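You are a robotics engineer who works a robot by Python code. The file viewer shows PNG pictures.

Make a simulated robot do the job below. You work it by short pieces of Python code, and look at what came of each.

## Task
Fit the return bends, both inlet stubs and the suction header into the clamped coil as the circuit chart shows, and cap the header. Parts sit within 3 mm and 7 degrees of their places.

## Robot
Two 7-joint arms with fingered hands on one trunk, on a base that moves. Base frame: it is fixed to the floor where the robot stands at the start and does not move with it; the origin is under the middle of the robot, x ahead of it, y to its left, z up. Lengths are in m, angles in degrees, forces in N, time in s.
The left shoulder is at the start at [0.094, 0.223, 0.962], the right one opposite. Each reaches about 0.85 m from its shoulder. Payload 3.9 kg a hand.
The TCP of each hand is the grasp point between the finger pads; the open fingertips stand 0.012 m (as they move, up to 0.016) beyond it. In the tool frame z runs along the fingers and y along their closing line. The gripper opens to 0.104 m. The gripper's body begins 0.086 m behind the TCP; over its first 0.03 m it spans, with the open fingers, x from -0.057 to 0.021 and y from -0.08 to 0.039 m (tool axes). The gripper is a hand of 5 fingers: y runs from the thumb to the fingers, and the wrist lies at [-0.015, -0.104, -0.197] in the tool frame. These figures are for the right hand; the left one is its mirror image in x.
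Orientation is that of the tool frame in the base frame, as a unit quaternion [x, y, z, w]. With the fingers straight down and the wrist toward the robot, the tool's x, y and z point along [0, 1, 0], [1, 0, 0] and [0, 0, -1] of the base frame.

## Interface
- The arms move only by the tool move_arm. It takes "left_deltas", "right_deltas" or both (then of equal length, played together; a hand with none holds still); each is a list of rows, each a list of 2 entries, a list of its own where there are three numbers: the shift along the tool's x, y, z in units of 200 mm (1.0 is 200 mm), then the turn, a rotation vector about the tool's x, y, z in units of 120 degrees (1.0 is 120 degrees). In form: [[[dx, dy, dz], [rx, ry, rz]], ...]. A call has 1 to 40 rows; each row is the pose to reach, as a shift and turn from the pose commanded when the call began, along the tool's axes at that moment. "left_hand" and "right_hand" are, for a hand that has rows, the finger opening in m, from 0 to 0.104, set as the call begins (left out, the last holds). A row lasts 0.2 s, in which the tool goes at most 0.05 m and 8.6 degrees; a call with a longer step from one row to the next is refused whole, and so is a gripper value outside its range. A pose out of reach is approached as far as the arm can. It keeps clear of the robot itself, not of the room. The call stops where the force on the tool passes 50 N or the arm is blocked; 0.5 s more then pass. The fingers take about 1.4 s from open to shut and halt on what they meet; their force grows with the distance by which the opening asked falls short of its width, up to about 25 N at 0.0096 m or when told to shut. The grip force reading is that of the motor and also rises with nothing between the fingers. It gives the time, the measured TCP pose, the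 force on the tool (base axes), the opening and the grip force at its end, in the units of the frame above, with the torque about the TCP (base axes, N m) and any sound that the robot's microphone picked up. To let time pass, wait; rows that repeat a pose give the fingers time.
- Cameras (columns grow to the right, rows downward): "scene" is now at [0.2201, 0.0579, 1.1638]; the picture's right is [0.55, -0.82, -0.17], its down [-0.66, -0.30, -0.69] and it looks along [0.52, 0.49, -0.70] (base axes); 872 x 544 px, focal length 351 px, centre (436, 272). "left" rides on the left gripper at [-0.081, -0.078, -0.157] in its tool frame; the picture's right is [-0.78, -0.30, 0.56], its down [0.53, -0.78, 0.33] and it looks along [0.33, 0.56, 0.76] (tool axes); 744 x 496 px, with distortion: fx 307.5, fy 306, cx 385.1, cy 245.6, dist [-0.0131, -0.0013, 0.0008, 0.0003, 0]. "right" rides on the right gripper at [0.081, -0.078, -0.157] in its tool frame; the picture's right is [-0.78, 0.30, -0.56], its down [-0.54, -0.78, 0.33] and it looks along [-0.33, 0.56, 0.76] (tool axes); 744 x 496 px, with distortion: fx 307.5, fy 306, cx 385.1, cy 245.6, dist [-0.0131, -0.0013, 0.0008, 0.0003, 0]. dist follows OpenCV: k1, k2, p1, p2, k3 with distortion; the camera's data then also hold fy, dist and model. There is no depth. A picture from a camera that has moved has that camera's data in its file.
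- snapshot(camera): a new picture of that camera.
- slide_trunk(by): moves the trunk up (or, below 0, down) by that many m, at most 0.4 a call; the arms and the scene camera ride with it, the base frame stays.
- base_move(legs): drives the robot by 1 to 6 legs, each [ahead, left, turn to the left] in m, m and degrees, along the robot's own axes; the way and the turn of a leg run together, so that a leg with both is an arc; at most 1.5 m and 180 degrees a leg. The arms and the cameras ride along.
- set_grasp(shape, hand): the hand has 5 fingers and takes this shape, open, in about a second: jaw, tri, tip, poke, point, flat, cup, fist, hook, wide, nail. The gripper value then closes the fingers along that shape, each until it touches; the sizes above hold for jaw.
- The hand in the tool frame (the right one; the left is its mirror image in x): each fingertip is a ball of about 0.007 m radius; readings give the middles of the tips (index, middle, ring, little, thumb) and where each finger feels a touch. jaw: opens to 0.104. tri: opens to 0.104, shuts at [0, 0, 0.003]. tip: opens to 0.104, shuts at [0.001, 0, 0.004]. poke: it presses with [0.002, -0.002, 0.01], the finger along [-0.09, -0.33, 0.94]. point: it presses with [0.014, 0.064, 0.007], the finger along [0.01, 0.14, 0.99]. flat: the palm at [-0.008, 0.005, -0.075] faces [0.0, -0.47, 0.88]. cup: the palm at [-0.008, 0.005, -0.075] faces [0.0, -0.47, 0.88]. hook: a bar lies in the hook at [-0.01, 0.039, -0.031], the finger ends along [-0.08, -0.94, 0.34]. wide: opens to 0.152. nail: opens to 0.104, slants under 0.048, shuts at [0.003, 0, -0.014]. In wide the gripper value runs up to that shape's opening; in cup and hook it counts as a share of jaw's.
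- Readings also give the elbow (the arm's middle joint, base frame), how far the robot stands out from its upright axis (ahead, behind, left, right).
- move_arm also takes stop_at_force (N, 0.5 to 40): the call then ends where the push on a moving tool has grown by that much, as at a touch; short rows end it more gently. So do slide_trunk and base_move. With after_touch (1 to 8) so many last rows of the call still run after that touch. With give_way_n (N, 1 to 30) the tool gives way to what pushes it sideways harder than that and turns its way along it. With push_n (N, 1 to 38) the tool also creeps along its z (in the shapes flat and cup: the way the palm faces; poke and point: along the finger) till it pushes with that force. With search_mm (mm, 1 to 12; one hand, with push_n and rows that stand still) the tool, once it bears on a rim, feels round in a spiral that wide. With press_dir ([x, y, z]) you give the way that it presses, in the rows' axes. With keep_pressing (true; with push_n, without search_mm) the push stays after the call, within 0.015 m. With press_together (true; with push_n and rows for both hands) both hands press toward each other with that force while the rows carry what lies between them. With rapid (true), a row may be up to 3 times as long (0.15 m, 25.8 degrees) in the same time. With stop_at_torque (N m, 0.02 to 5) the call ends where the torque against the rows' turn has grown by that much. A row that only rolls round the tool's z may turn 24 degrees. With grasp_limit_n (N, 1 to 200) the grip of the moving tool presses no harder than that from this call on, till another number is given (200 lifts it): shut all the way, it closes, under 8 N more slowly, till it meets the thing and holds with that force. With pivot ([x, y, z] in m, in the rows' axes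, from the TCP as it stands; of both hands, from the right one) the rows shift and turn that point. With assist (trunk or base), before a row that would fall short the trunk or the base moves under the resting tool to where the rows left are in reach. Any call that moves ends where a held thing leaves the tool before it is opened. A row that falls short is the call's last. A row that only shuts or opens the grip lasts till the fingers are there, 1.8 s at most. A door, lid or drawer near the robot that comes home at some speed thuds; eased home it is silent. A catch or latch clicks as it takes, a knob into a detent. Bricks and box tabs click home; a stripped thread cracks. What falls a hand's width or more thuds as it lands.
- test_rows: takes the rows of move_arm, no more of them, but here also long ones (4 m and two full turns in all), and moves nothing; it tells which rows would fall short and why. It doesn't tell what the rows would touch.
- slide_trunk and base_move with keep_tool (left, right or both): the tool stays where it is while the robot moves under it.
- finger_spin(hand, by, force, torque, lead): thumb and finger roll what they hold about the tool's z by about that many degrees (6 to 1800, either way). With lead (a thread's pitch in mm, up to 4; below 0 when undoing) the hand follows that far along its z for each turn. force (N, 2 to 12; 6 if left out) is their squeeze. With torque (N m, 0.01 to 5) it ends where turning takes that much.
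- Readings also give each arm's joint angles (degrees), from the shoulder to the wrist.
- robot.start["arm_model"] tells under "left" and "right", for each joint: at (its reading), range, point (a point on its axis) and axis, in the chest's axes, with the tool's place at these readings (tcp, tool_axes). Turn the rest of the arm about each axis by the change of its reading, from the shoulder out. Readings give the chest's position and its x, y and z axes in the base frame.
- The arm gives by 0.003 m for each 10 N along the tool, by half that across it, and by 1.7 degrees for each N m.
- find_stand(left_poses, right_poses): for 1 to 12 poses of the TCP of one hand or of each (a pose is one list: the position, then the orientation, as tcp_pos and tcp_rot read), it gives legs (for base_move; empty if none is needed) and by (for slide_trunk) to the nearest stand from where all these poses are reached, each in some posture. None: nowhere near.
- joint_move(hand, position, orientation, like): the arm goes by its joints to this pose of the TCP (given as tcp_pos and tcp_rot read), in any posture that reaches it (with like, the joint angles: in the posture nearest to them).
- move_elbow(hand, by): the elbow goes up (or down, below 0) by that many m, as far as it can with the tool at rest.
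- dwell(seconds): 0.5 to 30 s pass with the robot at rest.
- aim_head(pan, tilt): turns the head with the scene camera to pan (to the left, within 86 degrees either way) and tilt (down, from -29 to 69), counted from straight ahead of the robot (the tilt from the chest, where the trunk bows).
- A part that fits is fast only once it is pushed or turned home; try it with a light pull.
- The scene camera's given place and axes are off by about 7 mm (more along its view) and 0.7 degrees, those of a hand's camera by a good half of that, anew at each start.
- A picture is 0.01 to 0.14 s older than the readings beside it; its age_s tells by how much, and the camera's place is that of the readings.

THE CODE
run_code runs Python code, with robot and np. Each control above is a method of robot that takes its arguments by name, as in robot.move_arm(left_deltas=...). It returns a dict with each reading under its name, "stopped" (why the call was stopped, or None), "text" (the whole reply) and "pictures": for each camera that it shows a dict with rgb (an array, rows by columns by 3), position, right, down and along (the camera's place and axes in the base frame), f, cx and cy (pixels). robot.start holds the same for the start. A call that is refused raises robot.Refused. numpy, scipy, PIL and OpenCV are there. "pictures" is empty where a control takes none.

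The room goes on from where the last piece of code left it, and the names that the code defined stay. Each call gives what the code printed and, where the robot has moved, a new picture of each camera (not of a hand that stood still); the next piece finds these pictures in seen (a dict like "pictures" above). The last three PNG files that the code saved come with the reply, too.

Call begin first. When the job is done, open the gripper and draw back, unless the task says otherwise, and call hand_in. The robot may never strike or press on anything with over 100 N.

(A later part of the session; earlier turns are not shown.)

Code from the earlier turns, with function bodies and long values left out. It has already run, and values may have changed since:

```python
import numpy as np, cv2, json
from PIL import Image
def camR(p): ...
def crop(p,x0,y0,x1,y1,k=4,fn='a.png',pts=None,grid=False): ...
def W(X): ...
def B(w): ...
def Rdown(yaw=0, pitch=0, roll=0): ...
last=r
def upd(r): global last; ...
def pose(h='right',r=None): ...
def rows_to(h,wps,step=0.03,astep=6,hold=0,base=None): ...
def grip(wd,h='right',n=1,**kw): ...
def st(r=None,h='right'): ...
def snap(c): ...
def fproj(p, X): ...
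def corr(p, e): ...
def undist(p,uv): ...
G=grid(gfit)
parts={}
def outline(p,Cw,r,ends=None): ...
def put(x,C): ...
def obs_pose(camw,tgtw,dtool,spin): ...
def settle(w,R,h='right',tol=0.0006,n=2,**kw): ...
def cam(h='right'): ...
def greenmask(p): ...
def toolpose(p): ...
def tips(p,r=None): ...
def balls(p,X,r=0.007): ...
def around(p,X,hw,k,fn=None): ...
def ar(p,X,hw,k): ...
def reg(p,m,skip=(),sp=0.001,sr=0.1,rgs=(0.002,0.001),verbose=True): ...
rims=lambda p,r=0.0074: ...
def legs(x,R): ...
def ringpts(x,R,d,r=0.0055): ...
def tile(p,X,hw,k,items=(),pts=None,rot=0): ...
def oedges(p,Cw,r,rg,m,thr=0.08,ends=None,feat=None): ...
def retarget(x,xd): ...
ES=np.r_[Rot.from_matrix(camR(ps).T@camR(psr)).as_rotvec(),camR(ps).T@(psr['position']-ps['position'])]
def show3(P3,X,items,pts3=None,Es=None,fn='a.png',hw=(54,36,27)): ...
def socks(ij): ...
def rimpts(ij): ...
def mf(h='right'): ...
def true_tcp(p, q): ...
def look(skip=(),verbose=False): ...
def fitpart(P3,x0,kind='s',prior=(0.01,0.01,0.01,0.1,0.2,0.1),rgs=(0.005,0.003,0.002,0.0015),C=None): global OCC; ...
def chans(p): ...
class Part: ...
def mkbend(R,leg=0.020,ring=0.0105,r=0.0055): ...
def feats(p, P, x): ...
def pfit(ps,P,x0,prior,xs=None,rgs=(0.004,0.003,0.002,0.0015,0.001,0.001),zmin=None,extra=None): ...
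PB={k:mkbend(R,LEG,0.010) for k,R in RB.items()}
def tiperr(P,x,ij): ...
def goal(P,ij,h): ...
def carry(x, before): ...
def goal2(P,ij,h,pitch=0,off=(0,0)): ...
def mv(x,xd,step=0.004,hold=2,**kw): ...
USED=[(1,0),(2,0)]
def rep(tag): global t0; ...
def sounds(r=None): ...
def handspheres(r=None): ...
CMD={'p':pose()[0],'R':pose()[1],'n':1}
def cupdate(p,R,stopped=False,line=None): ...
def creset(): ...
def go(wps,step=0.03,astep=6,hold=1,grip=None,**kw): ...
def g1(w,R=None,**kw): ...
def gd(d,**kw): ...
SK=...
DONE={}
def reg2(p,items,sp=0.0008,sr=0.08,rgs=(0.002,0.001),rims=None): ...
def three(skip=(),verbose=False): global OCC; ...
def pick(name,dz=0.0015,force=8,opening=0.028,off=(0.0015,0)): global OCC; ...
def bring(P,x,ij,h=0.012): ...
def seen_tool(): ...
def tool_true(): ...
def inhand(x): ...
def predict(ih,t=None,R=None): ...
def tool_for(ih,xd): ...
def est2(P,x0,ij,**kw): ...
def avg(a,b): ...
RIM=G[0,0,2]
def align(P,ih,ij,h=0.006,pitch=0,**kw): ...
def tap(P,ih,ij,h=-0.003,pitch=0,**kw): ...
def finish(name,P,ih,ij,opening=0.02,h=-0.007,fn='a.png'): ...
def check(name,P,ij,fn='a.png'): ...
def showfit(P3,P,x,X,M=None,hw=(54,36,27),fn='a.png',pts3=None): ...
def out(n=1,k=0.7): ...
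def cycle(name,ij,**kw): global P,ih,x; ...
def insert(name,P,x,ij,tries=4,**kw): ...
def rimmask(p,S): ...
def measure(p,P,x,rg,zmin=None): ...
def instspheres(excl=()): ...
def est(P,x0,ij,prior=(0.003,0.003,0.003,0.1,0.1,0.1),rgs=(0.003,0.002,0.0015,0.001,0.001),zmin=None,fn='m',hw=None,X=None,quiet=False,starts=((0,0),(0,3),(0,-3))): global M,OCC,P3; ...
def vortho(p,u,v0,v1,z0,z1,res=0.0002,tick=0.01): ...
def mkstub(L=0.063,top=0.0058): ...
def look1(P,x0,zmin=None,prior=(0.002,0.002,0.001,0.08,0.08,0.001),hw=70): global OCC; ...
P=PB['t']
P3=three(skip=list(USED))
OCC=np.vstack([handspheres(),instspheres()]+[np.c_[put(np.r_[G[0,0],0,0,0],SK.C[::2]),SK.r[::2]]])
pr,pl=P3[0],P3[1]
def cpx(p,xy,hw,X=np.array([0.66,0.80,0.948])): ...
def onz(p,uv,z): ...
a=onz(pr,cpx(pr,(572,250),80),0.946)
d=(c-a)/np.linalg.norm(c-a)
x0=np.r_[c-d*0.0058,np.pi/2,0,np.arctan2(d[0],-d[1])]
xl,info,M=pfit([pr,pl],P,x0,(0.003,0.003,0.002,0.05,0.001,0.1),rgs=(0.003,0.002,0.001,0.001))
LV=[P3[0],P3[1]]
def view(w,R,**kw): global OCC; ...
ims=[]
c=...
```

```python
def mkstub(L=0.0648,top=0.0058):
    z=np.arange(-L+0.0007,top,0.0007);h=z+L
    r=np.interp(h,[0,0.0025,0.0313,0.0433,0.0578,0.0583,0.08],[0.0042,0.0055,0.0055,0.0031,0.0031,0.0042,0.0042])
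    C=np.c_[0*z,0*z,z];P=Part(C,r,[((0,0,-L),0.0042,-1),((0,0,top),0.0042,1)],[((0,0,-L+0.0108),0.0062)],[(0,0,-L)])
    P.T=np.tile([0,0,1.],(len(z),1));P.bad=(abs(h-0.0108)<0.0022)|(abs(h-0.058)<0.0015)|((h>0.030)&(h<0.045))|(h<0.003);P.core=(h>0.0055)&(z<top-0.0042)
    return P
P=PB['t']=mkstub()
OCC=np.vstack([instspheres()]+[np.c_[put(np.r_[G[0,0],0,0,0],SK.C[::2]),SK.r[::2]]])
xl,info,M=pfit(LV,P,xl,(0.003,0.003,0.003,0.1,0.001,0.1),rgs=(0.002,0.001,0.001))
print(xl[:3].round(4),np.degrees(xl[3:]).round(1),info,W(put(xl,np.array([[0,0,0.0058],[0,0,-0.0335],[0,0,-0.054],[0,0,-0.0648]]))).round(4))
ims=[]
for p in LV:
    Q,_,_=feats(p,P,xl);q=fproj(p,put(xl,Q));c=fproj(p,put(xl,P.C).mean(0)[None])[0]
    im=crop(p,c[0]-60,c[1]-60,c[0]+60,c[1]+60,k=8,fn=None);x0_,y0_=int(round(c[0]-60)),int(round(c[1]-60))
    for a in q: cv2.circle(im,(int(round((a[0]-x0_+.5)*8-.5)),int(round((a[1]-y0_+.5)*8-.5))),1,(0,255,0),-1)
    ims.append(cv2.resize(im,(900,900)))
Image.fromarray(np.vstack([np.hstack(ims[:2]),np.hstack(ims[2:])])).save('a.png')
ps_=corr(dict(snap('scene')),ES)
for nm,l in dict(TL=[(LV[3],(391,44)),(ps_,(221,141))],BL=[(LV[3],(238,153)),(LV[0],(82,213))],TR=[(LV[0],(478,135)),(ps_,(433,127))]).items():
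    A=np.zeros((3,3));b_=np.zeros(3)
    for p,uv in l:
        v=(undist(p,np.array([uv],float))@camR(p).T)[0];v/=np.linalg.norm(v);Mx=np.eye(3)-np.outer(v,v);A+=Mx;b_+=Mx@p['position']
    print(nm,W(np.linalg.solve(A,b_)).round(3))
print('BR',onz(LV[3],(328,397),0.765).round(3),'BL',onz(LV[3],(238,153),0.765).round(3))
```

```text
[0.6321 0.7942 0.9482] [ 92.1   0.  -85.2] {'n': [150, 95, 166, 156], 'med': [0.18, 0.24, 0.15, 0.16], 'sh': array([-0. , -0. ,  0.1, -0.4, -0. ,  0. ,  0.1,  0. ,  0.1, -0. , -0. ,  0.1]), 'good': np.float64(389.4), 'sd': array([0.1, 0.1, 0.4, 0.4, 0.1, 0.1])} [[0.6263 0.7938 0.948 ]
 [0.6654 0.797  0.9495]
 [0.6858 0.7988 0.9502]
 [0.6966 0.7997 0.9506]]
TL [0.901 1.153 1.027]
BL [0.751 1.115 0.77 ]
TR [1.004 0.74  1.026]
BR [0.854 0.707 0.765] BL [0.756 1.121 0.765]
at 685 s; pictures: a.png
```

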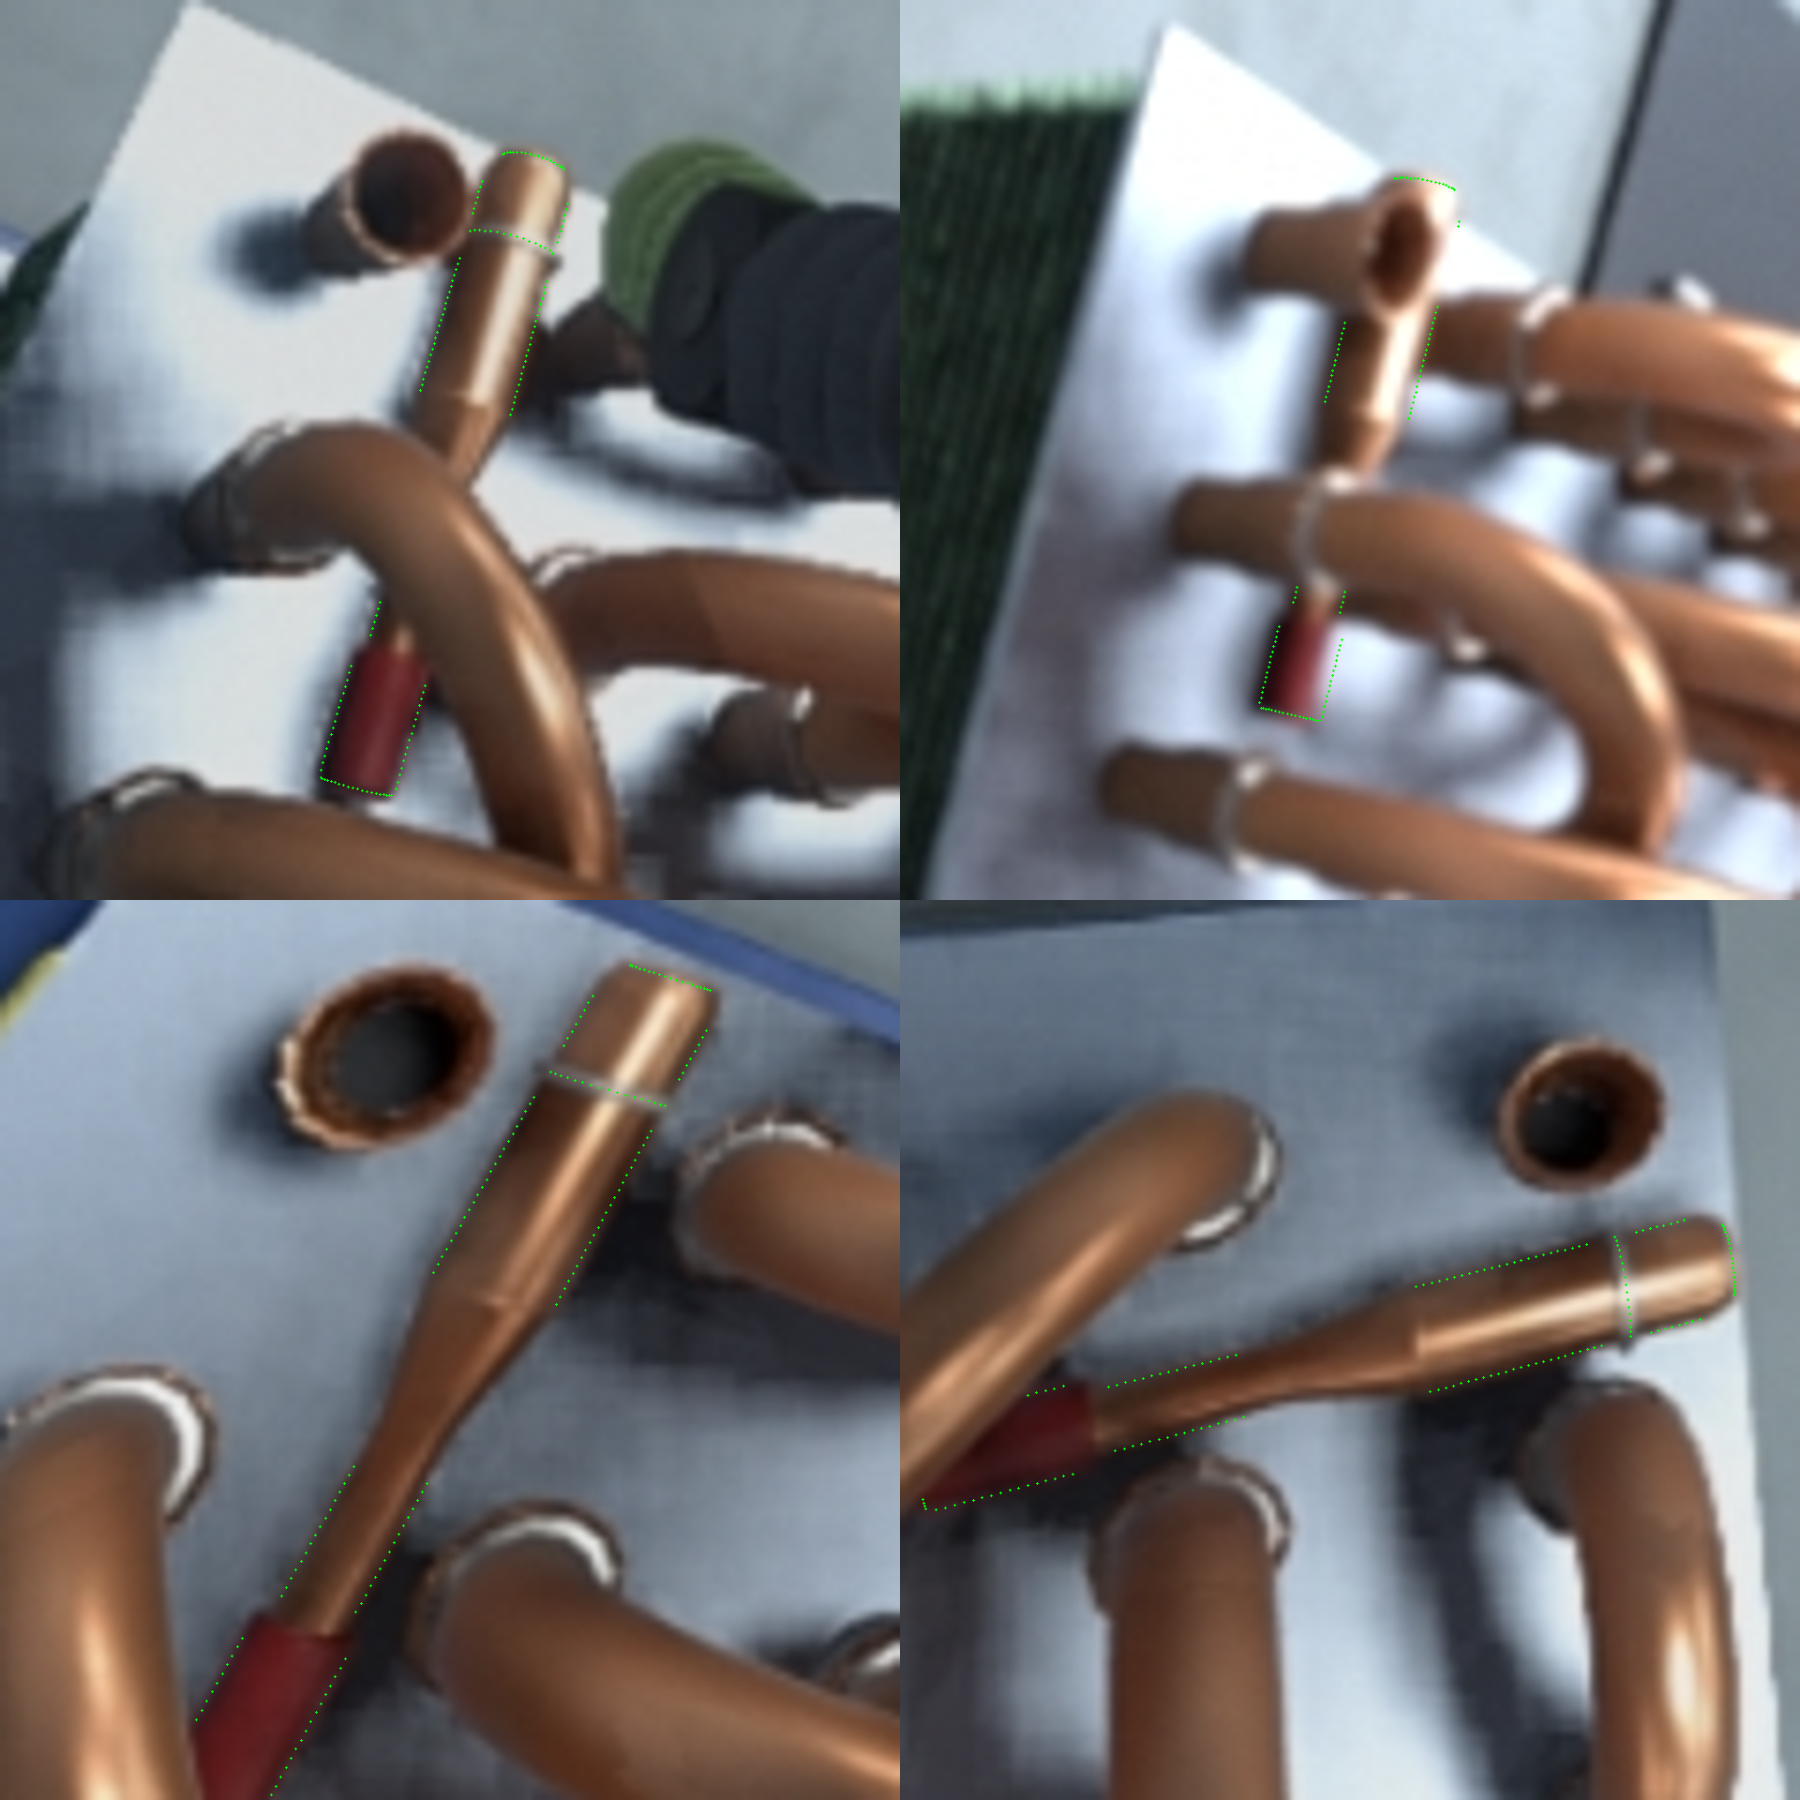

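```python
parts['t0']=xl.copy()
go([(np.array([0.70,0.60,1.10]),Rdown(10)),(np.array([0.70,0.40,1.08]),Rdown(0)),(np.array([0.78,0.342,0.95]),Rdown(0))],step=0.035,astep=8,hold=1);st()
upd(robot.set_grasp(shape='tip',hand='right'));creset()
w=parts['t1'][:3]+(0,0,0.003)
g1(w+(0,0,0.05),Rdown(0),step=0.02,hold=3,grip=0.022);st();print(np.array(last['right_fingertips']).round(4))
r=grip(0.0,grasp_limit_n=7,n=2);print(np.array(last['right_fingertips']).round(4));p_=cam();a1=crop(p_,310,210,490,390,k=5,fn=None)
r=grip(0.008,n=3);print(np.array(last['right_fingertips']).round(4))
r=grip(0.022,n=3);print(np.array(last['right_fingertips']).round(4));p_=cam();a2=crop(p_,310,210,490,390,k=5,fn=None)
Image.fromarray(np.hstack([a1,a2])).save('a.png')
```

```text
t 688.9 W [0.78   0.3412 0.951 ] pitch/roll/yaw [0.2 0.1 0.2] F [0.2 0.3 0.1] T [0.01, -0.01, 0.01] w 0.0224 gf 0.2 q [ 105   54 -102   87   73  -56   40]
t 691.9 W [0.8    0.3405 0.8861] pitch/roll/yaw [ 0.1 -0.4 -0.2] F [ 0.7 -0.  -0.2] T [0.0, 0.02, 0.0] w 0.0238 gf 0.0 q [  97   50 -103   81   69  -50   42]
[[ 0.      0.0141  0.0032]
 [-0.0089 -0.0036 -0.0483]
 [-0.0253 -0.0069 -0.0553]
 [-0.0373 -0.0077 -0.0624]
 [-0.0003 -0.0204  0.0018]]
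[[ 0.002   0.0024  0.0042]
 [-0.0096 -0.0033 -0.0521]
 [-0.0247 -0.0076 -0.06  ]
 [-0.0359 -0.0077 -0.0658]
 [ 0.0002 -0.0073  0.0026]]
[[ 0.0011  0.0106  0.0039]
 [-0.009  -0.0041 -0.0468]
 [-0.025  -0.0072 -0.056 ]
 [-0.0356 -0.0082 -0.0619]
 [-0.0007 -0.0122  0.0034]]
[[ 0.0003  0.0181  0.0036]
 [-0.0088 -0.0031 -0.0469]
 [-0.025  -0.0072 -0.056 ]
 [-0.0356 -0.0082 -0.0619]
 [-0.0006 -0.0194  0.0031]]
at 699 s; pictures: scene, right, a.png
```

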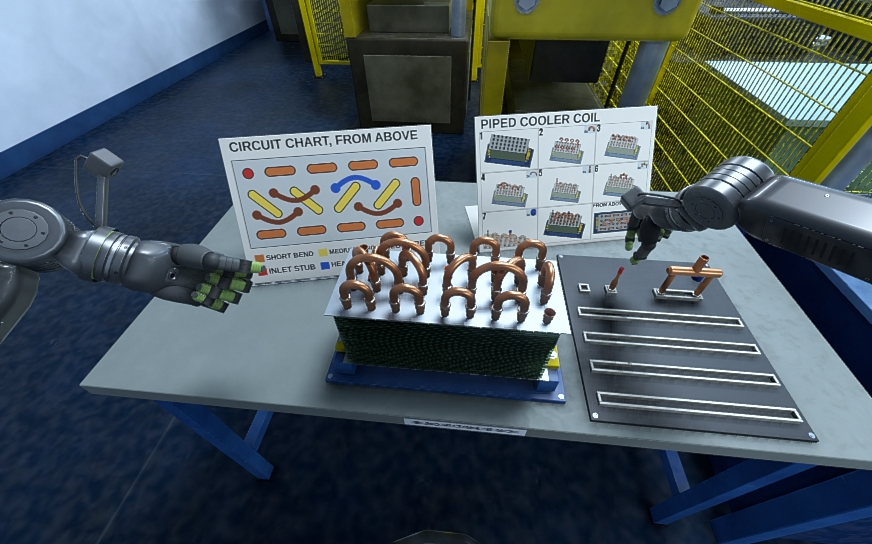

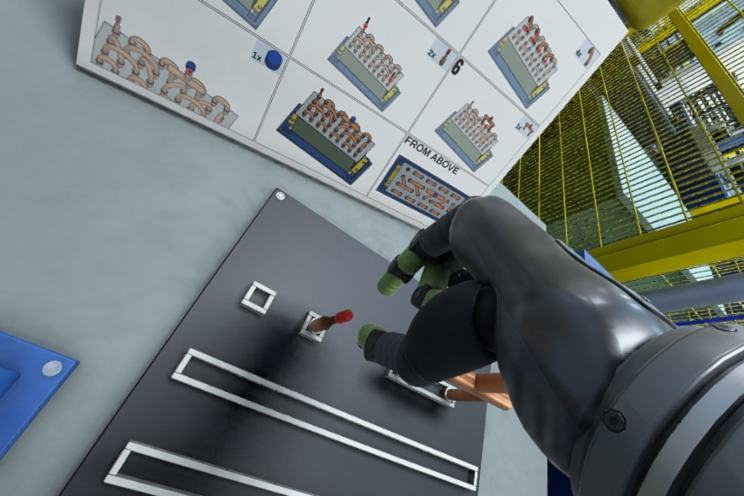

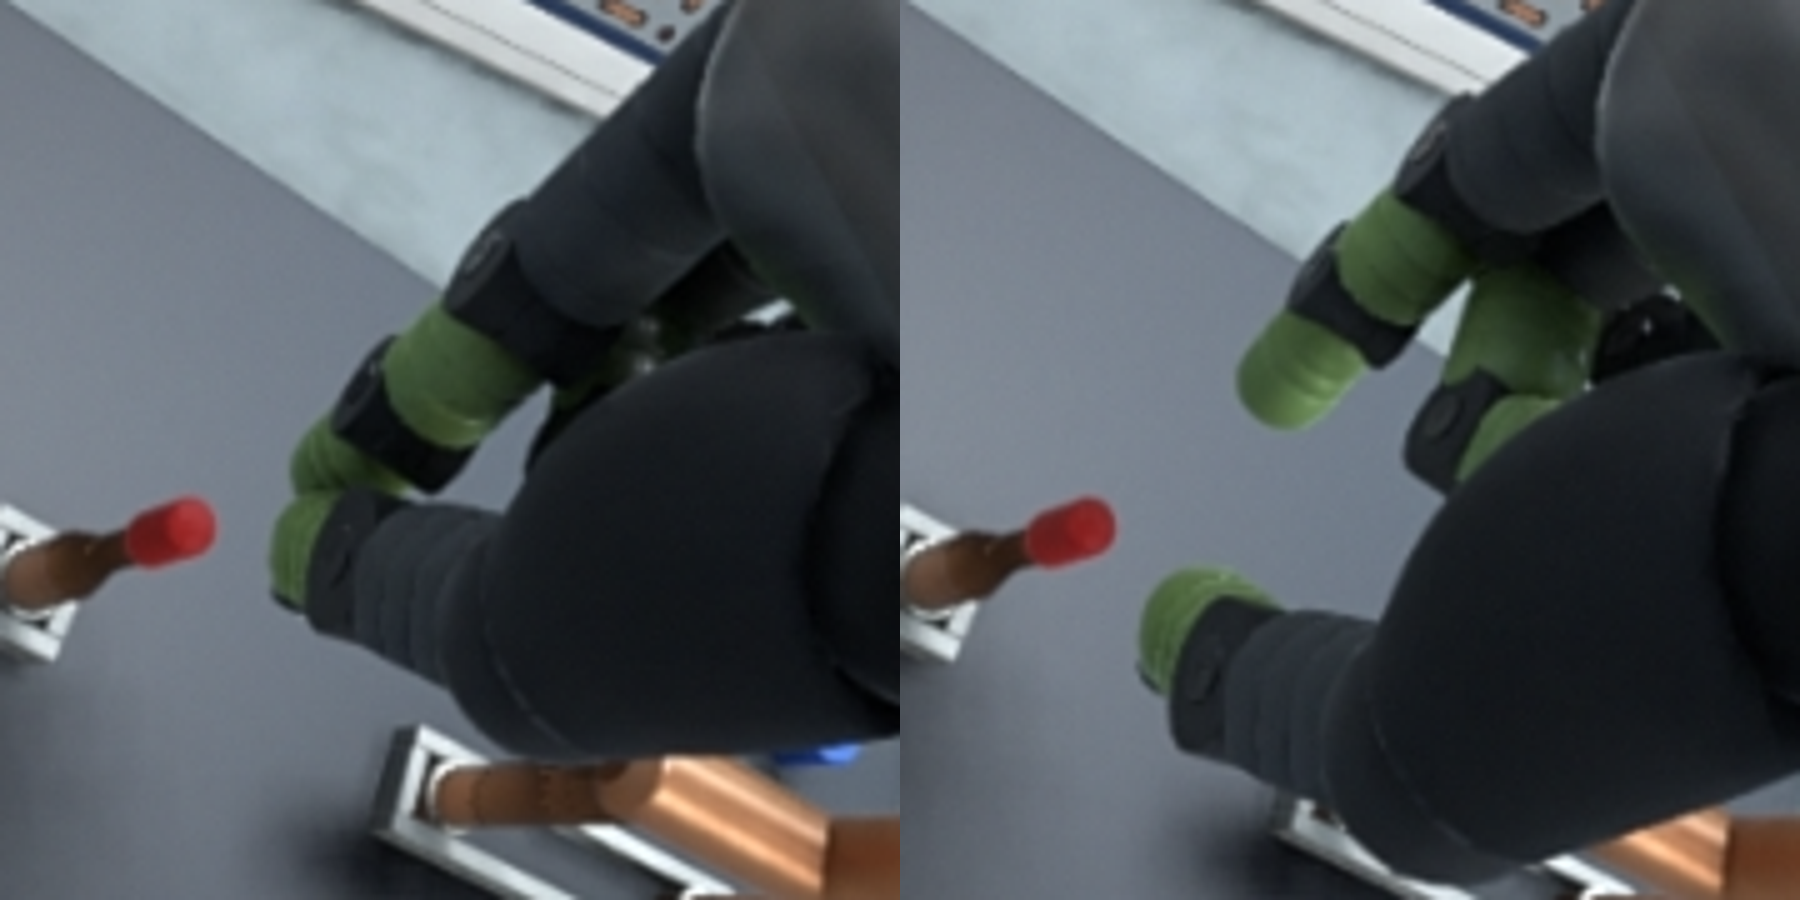

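```python
_hs=handspheres
def rel1(P,x0,zmin=None,prior=(0.003,0.003,0.0003,0.02,0.02,0.001)):
    global OCC
    p=cam();OCC=handspheres();x,info,M=pfit([p],P,x0,prior,zmin=zmin,rgs=(0.003,0.002,0.001));t,R=pose()
    return x,R.T@(B(x[:3])-t),p
w=parts['t1'][:3]+(0,0,0.0035)
g1(w+(0,0,0.02),Rdown(0),step=0.015,hold=1)
g1(w,Rdown(0),step=0.006,hold=1,stop_at_force=3)
for k in range(6):
    x,e,p=rel1(P,parts['t1'],0.7795);print('stub in tool',(e*1000).round(1),'tcp err',((W(pose()[0])-w)*1000).round(1))
    if abs(e[0]-0.0002)<0.0006 and abs(e[1]+0.0003)<0.0013 and abs(e[2]-0.0035)<0.001: break
    gd((0,0,0.002),hold=0);g1(w,Rdown(0),hold=1)
c=fproj(p,B(w+(0,0,-0.02))[None])[0];a0=crop(p,c[0]-70,c[1]-70,c[0]+70,c[1]+70,k=6,fn='a.png')
```

```text
stub in tool [-1.1  0.6  3.7] tcp err [0.3 1.2 0.2]
stub in tool [0.6 0.8 3.4] tcp err [ 0.3  0.3 -0.1]
at 702 s; pictures: scene, right, a.png
```

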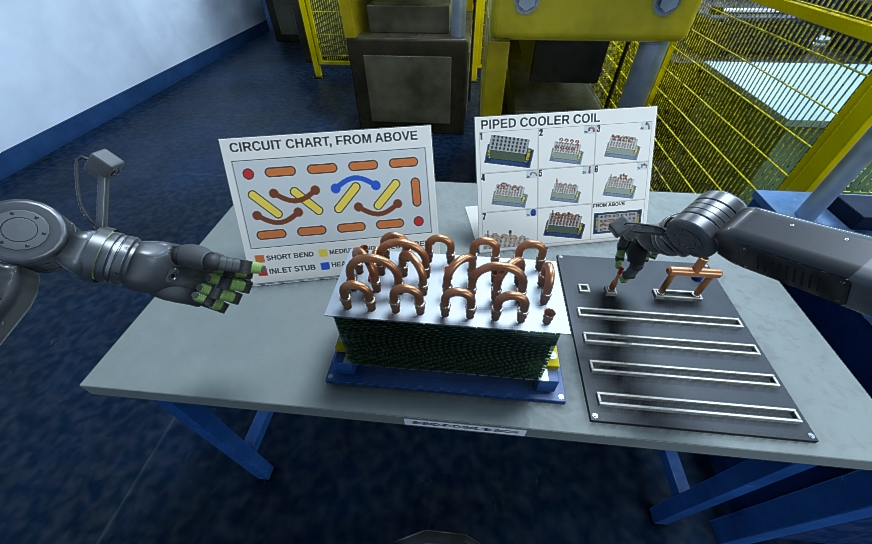

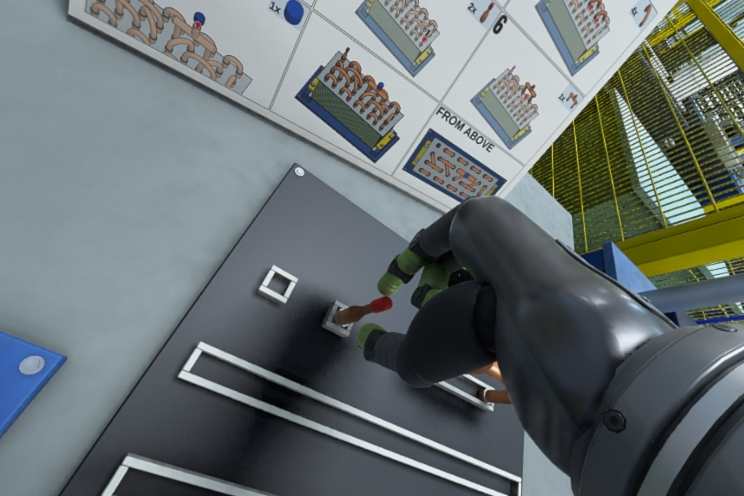

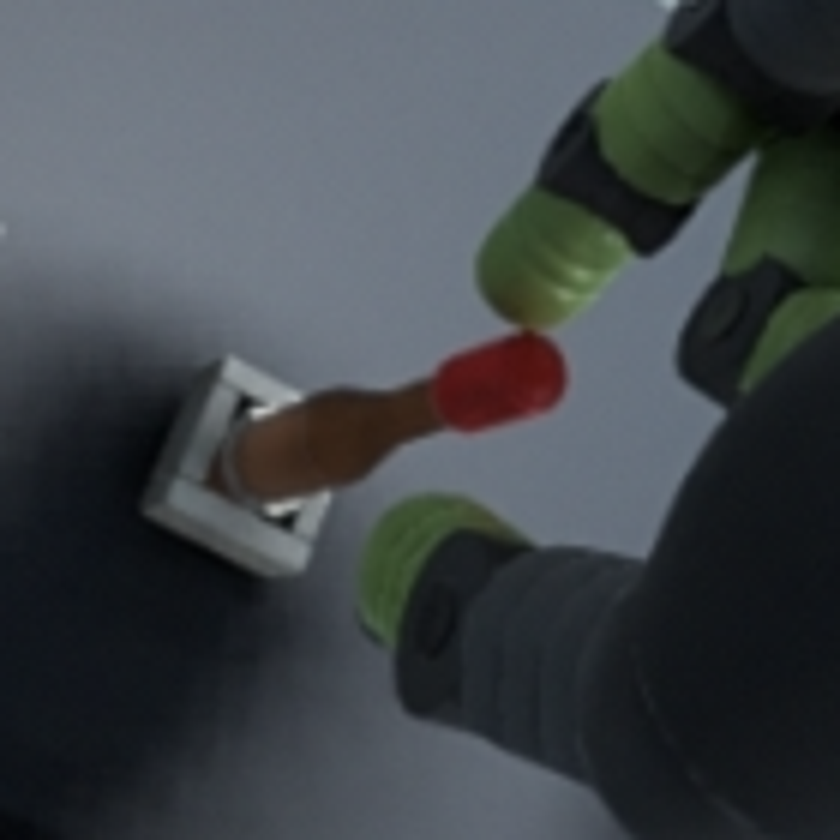

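```python
def fing(h='right'):
    f=np.array(last[h+'_fingertips']);print('  tips',(f[[0,4]]*1000).round(1).tolist(),'touch',last.get(h+'_touch'),'w',last[h+'_gripper_width'],'gf',last[h+'_grip_force'])
r=grip(0.0,grasp_limit_n=5,n=2);fing();x,a1=look1(P,parts['t1'],0.7795);xs0=x.copy();b=pose()
gd((0,0,0.004),step=0.002,hold=2);upd(robot.dwell(seconds=3));fing();st()
x,a2=look1(P,carry(xs0,b),0.7795);Image.fromarray(np.hstack([a1,a2])).save('a.png')
```

```text
tips [[0.3, 7.4, 5.1], [-1.0, -13.2, 3.1]] touch [[-0.0002, 0.0012, 0.0044], None, None, None, [-0.0007, -0.0063, 0.0016]] w 0.0018 gf 5.0
[0.7953 0.3424 0.833 ] [ 1.6 -3.5  0. ] [93] [0.12] [0.5 0.6 0.9 3.6 2.7 0.1]
  tips [[0.3, 7.4, 5.1], [-1.0, -13.2, 3.1]] touch [[-0.0001, 0.0017, 0.0053], None, None, None, [-0.001, -0.0075, 0.0016]] w 0.0018 gf 5.0
t 708.2 W [0.7987 0.3418 0.8401] pitch/roll/yaw [-0.2  0.  -0.2] F [0.6 0.3 0.6] T [-0.03, -0.02, -0.01] w 0.0018 gf 5.0 q [  93   49 -105   79   66  -44   44]
[0.7953 0.3422 0.8362] [ 4.  -1.3  0. ] [112] [0.16] [0.5 0.5 0.9 0.3 0.4 0.1]
at 708 s; pictures: scene, right, a.png
```

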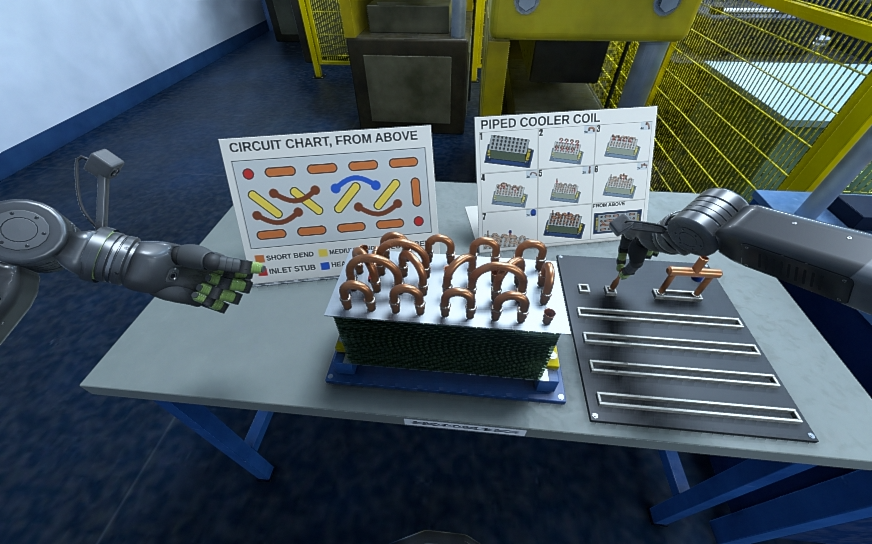

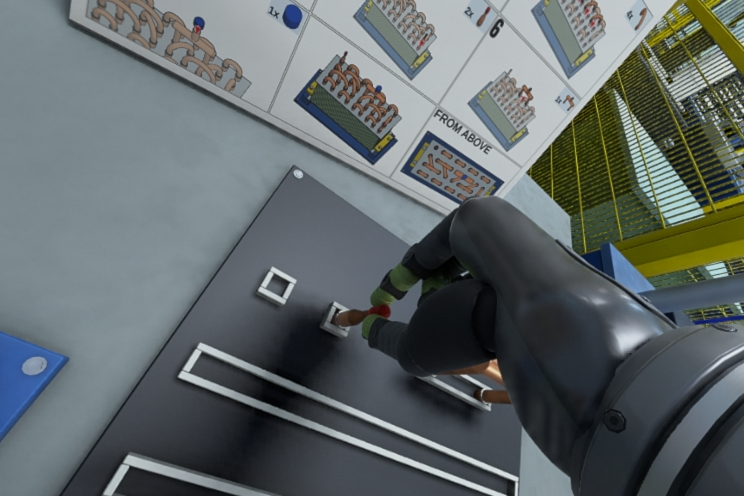

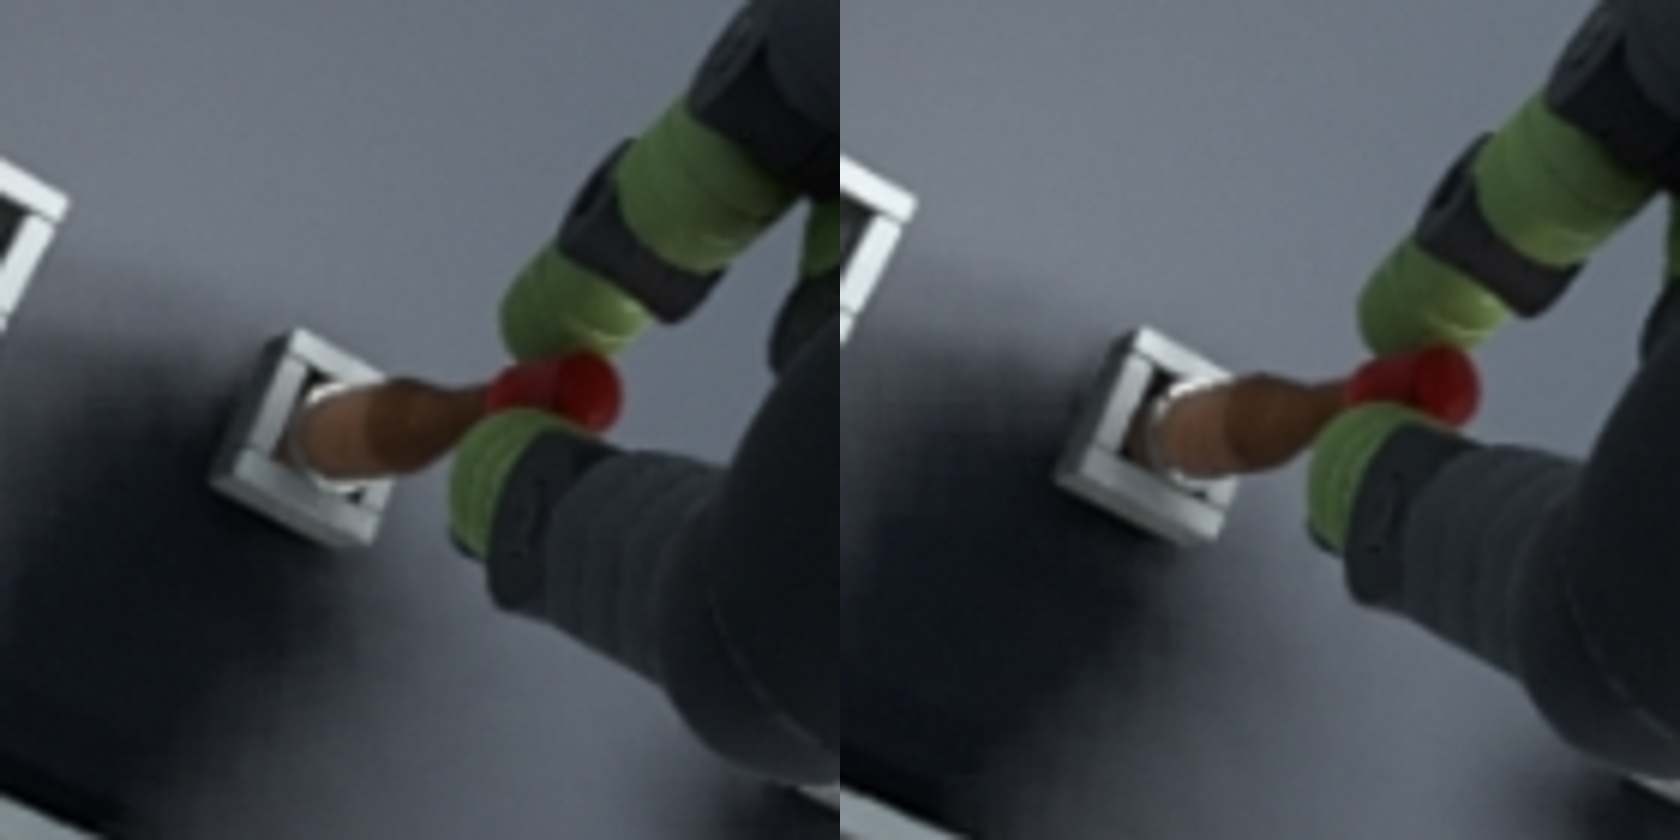

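```python
xs0=x.copy();b=pose()
gd((0,0,0.012),step=0.002,hold=2);fing();x,a1=look1(P,carry(xs0,b),0.7795)
upd(robot.dwell(seconds=4));fing();st()
x,a2=look1(P,x,0.7795);Image.fromarray(np.hstack([a1,a2])).save('a.png')
```

```text
tips [[0.3, 7.4, 5.1], [-0.1, -11.9, 2.7]] touch [[0.0001, 0.002, 0.0046], None, None, None, [-0.001, -0.0074, 0.0037]] w 0.0024 gf 4.8
[0.7958 0.3404 0.8469] [8.7 2.6 0. ] [67] [0.2] [0.5 0.6 0.9 0.5 0.7 0.1]
  tips [[0.3, 7.4, 5.1], [-0.1, -11.9, 2.7]] touch [[-0.0008, 0.0017, 0.0058], None, None, None, [0.0002, -0.0063, 0.0025]] w 0.0018 gf 5.3
t 713.9 W [0.7988 0.342  0.8503] pitch/roll/yaw [-0.2  0.  -0.2] F [ 0.5 -0.2  0.3] T [-0.01, -0.03, -0.01] w 0.0018 gf 5.3 q [  94   49 -104   80   67  -46   44]
[0.7956 0.3405 0.847 ] [7.6 7.2 0. ] [111] [0.28] [0.5 0.5 0.9 0.5 0.5 0.1]
at 714 s; pictures: scene, right, a.png
```

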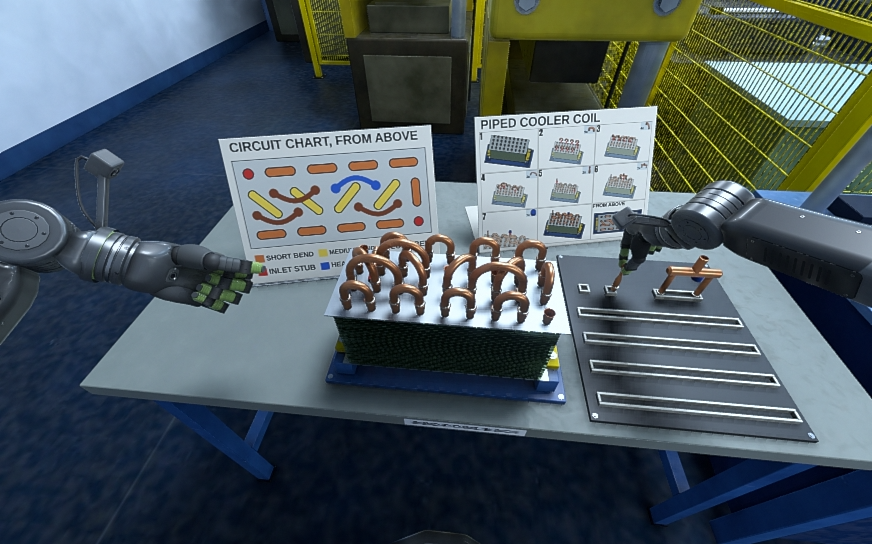

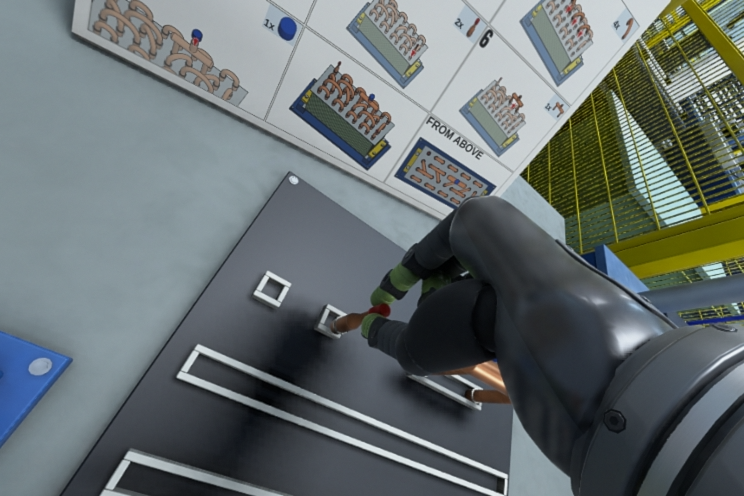

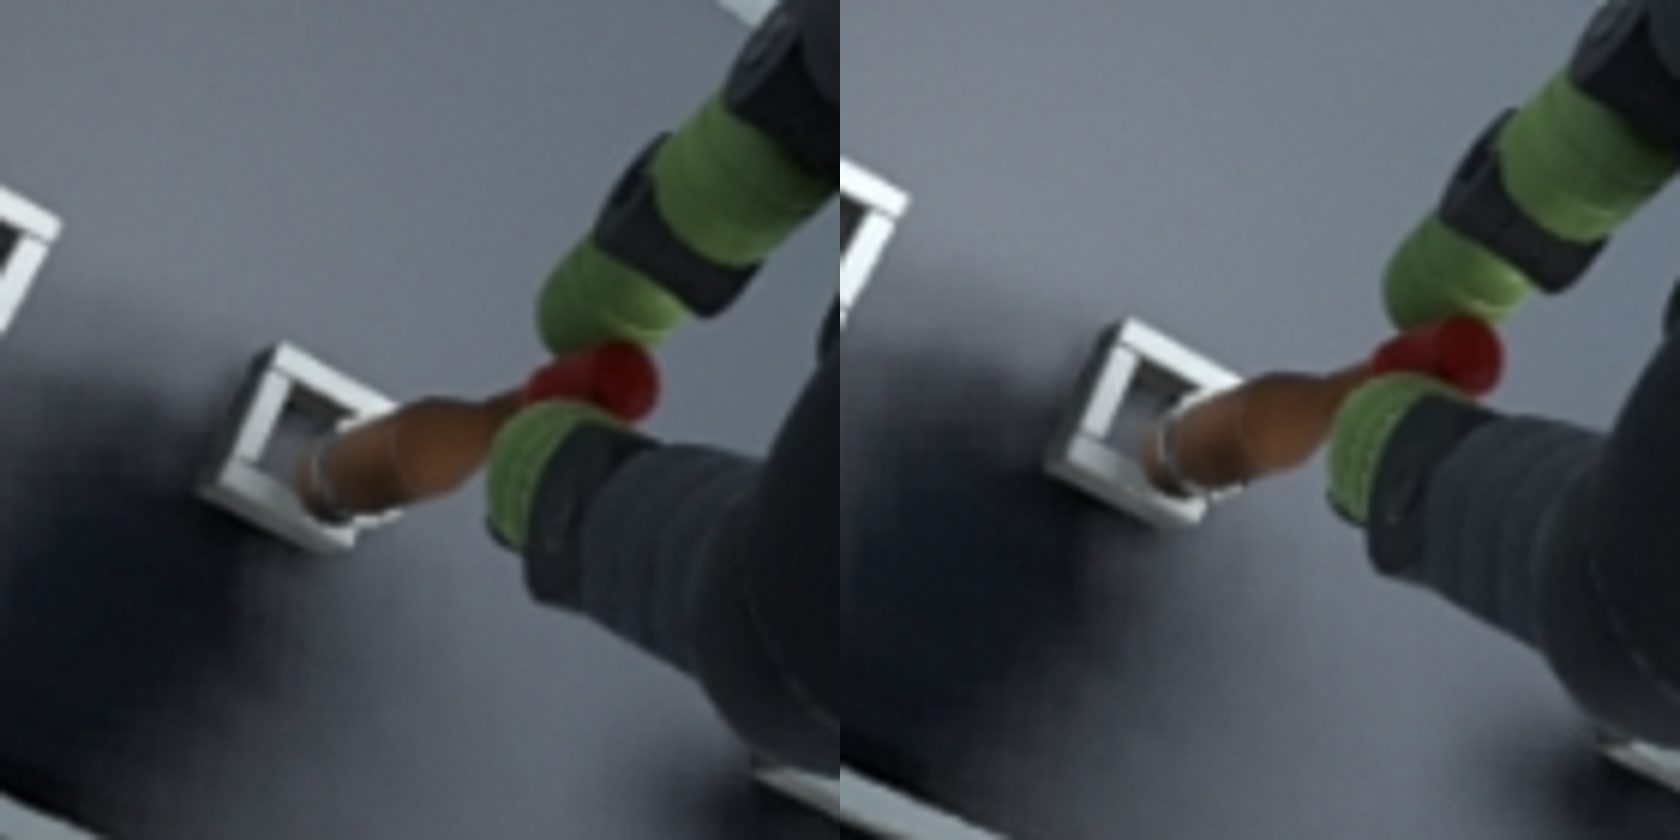

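```python
gd((0,0,0.04),step=0.008,hold=2);f_=lambda:crop(cam(),310,260,430,370,k=5,fn=None);a=[f_()]
g1(W(CMD['p']),Rdown(0,0,25),astep=4,hold=3);upd(robot.dwell(seconds=3));fing();st();a.append(f_())
g1(W(CMD['p']),Rdown(0,0,0),astep=4,hold=3);fing();a.append(f_())
Image.fromarray(np.hstack(a)).save('a.png')
```

```text
tips [[0.3, 7.4, 5.1], [0.1, -12.3, 3.3]] touch [[-0.0004, 0.0017, 0.0052], None, None, None, [0.0, -0.0073, 0.0034]] w 0.0019 gf 4.9
t 720.5 W [0.7996 0.3424 0.8919] pitch/roll/yaw [-0.2 24.9 -0.2] F [ 0.5  0.1 -0.8] T [0.04, 0.02, -0.02] w 0.0019 gf 4.9 q [ 88  56 -92  73 101 -40  20]
  tips [[0.3, 7.4, 5.1], [0.1, -12.3, 3.3]] touch [[0.0003, 0.0021, 0.0057], None, None, None, [-0.0003, -0.0072, 0.0029]] w 0.0019 gf 4.9
at 723 s; pictures: scene, right, a.png
```

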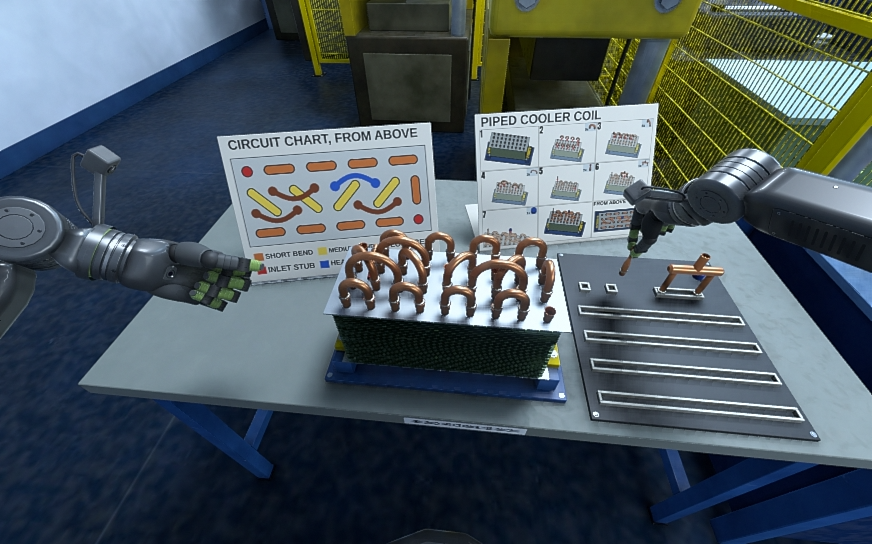

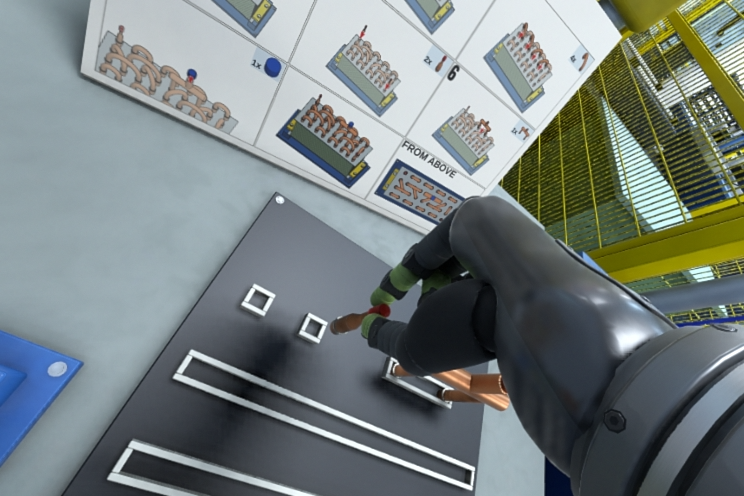

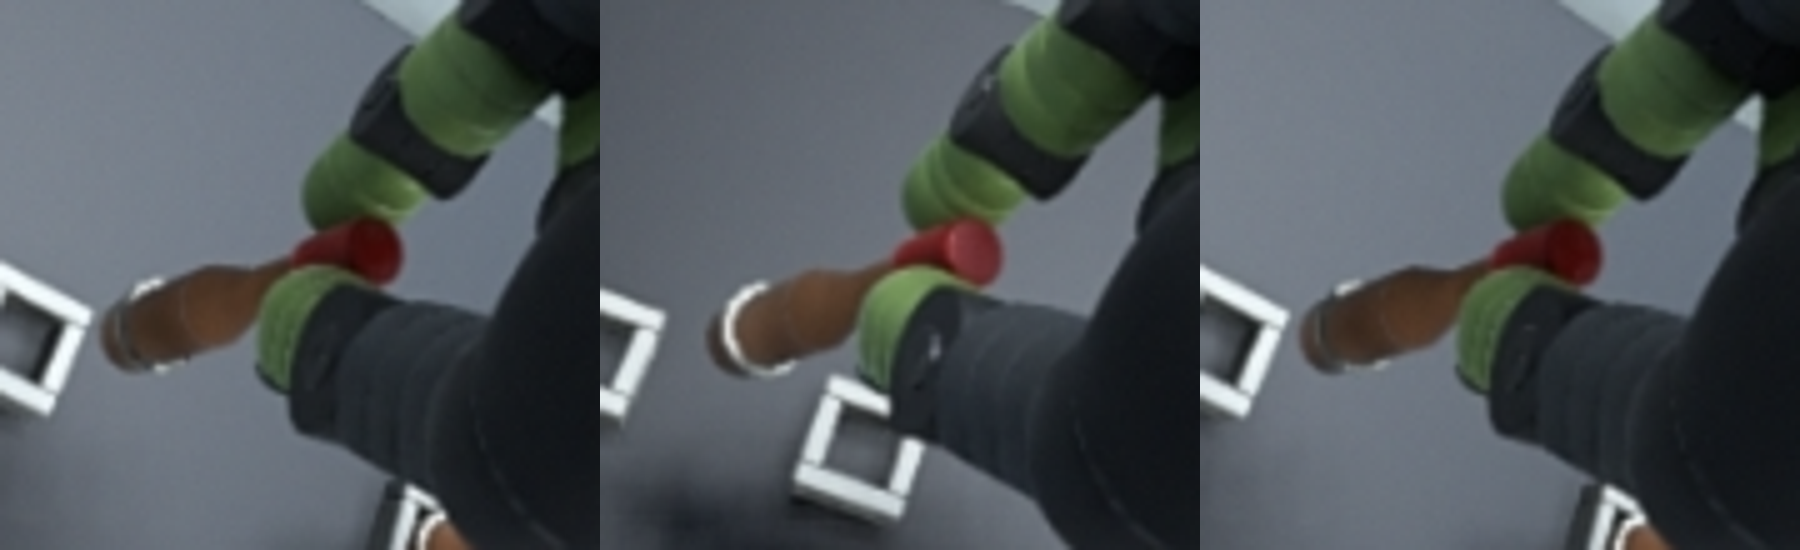

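```python
ij=[(8,3)];x,_=look1(P,np.r_[W(pose()[0])+(-0.003,0,-0.0035),0.05,0.05,0],None,prior=(0.002,0.002,0.001,0.1,0.1,0.001));xs0=x.copy();b=pose()
w=G[8,3]+(0.005,-0.002,0.03+0.068)
go([(np.array([0.76,0.35,0.96]),Rdown(0)),(np.array([0.62,0.40,1.07]),Rdown(0)),(np.r_[w[:2],1.085],Rdown(0))],step=0.02,hold=0)
g1(w,Rdown(0),step=0.01,hold=2);fing();st()
HWZ=((80,45,50),0.028);ST=((0,0),(4,4),(-4,-4),(4,-4),(-4,4))
x=est2(P,carry(xs0,b),ij,prior=(0.003,0.003,0.003,0.12,0.12,0.001),starts=ST);out(1,1.0)
```

```text
[0.7957 0.3416 0.8885] [-0.4  0.9  0. ] [142] [0.14] [0.5 0.5 0.9 0.3 0.3 0.1]
  tips [[0.3, 7.4, 5.1], [0.3, -11.9, 3.0]] touch [[-0.0006, 0.002, 0.0046], None, None, None, [-0.0004, -0.0065, 0.0029]] w 0.0014 gf 5.5
t 729.1 W [0.5828 0.5342 1.0604] pitch/roll/yaw [ 0.1 -0.2 -0.2] F [ 0.2 -0.  -0.7] T [0.02, 0.01, 0.02] w 0.0014 gf 5.5 q [124  44 -96 127  80 -85  85]
ang [-1.9 -0.3  0. ] tips [[2.5, -5.1, 29.5]] inhand [-1.3 -2.9  4.6] F [-0.2  0.  -0.1] w 0.0014 [109, 143, 102] spread 7.9
at 729 s; pictures: scene, right, a.png
```

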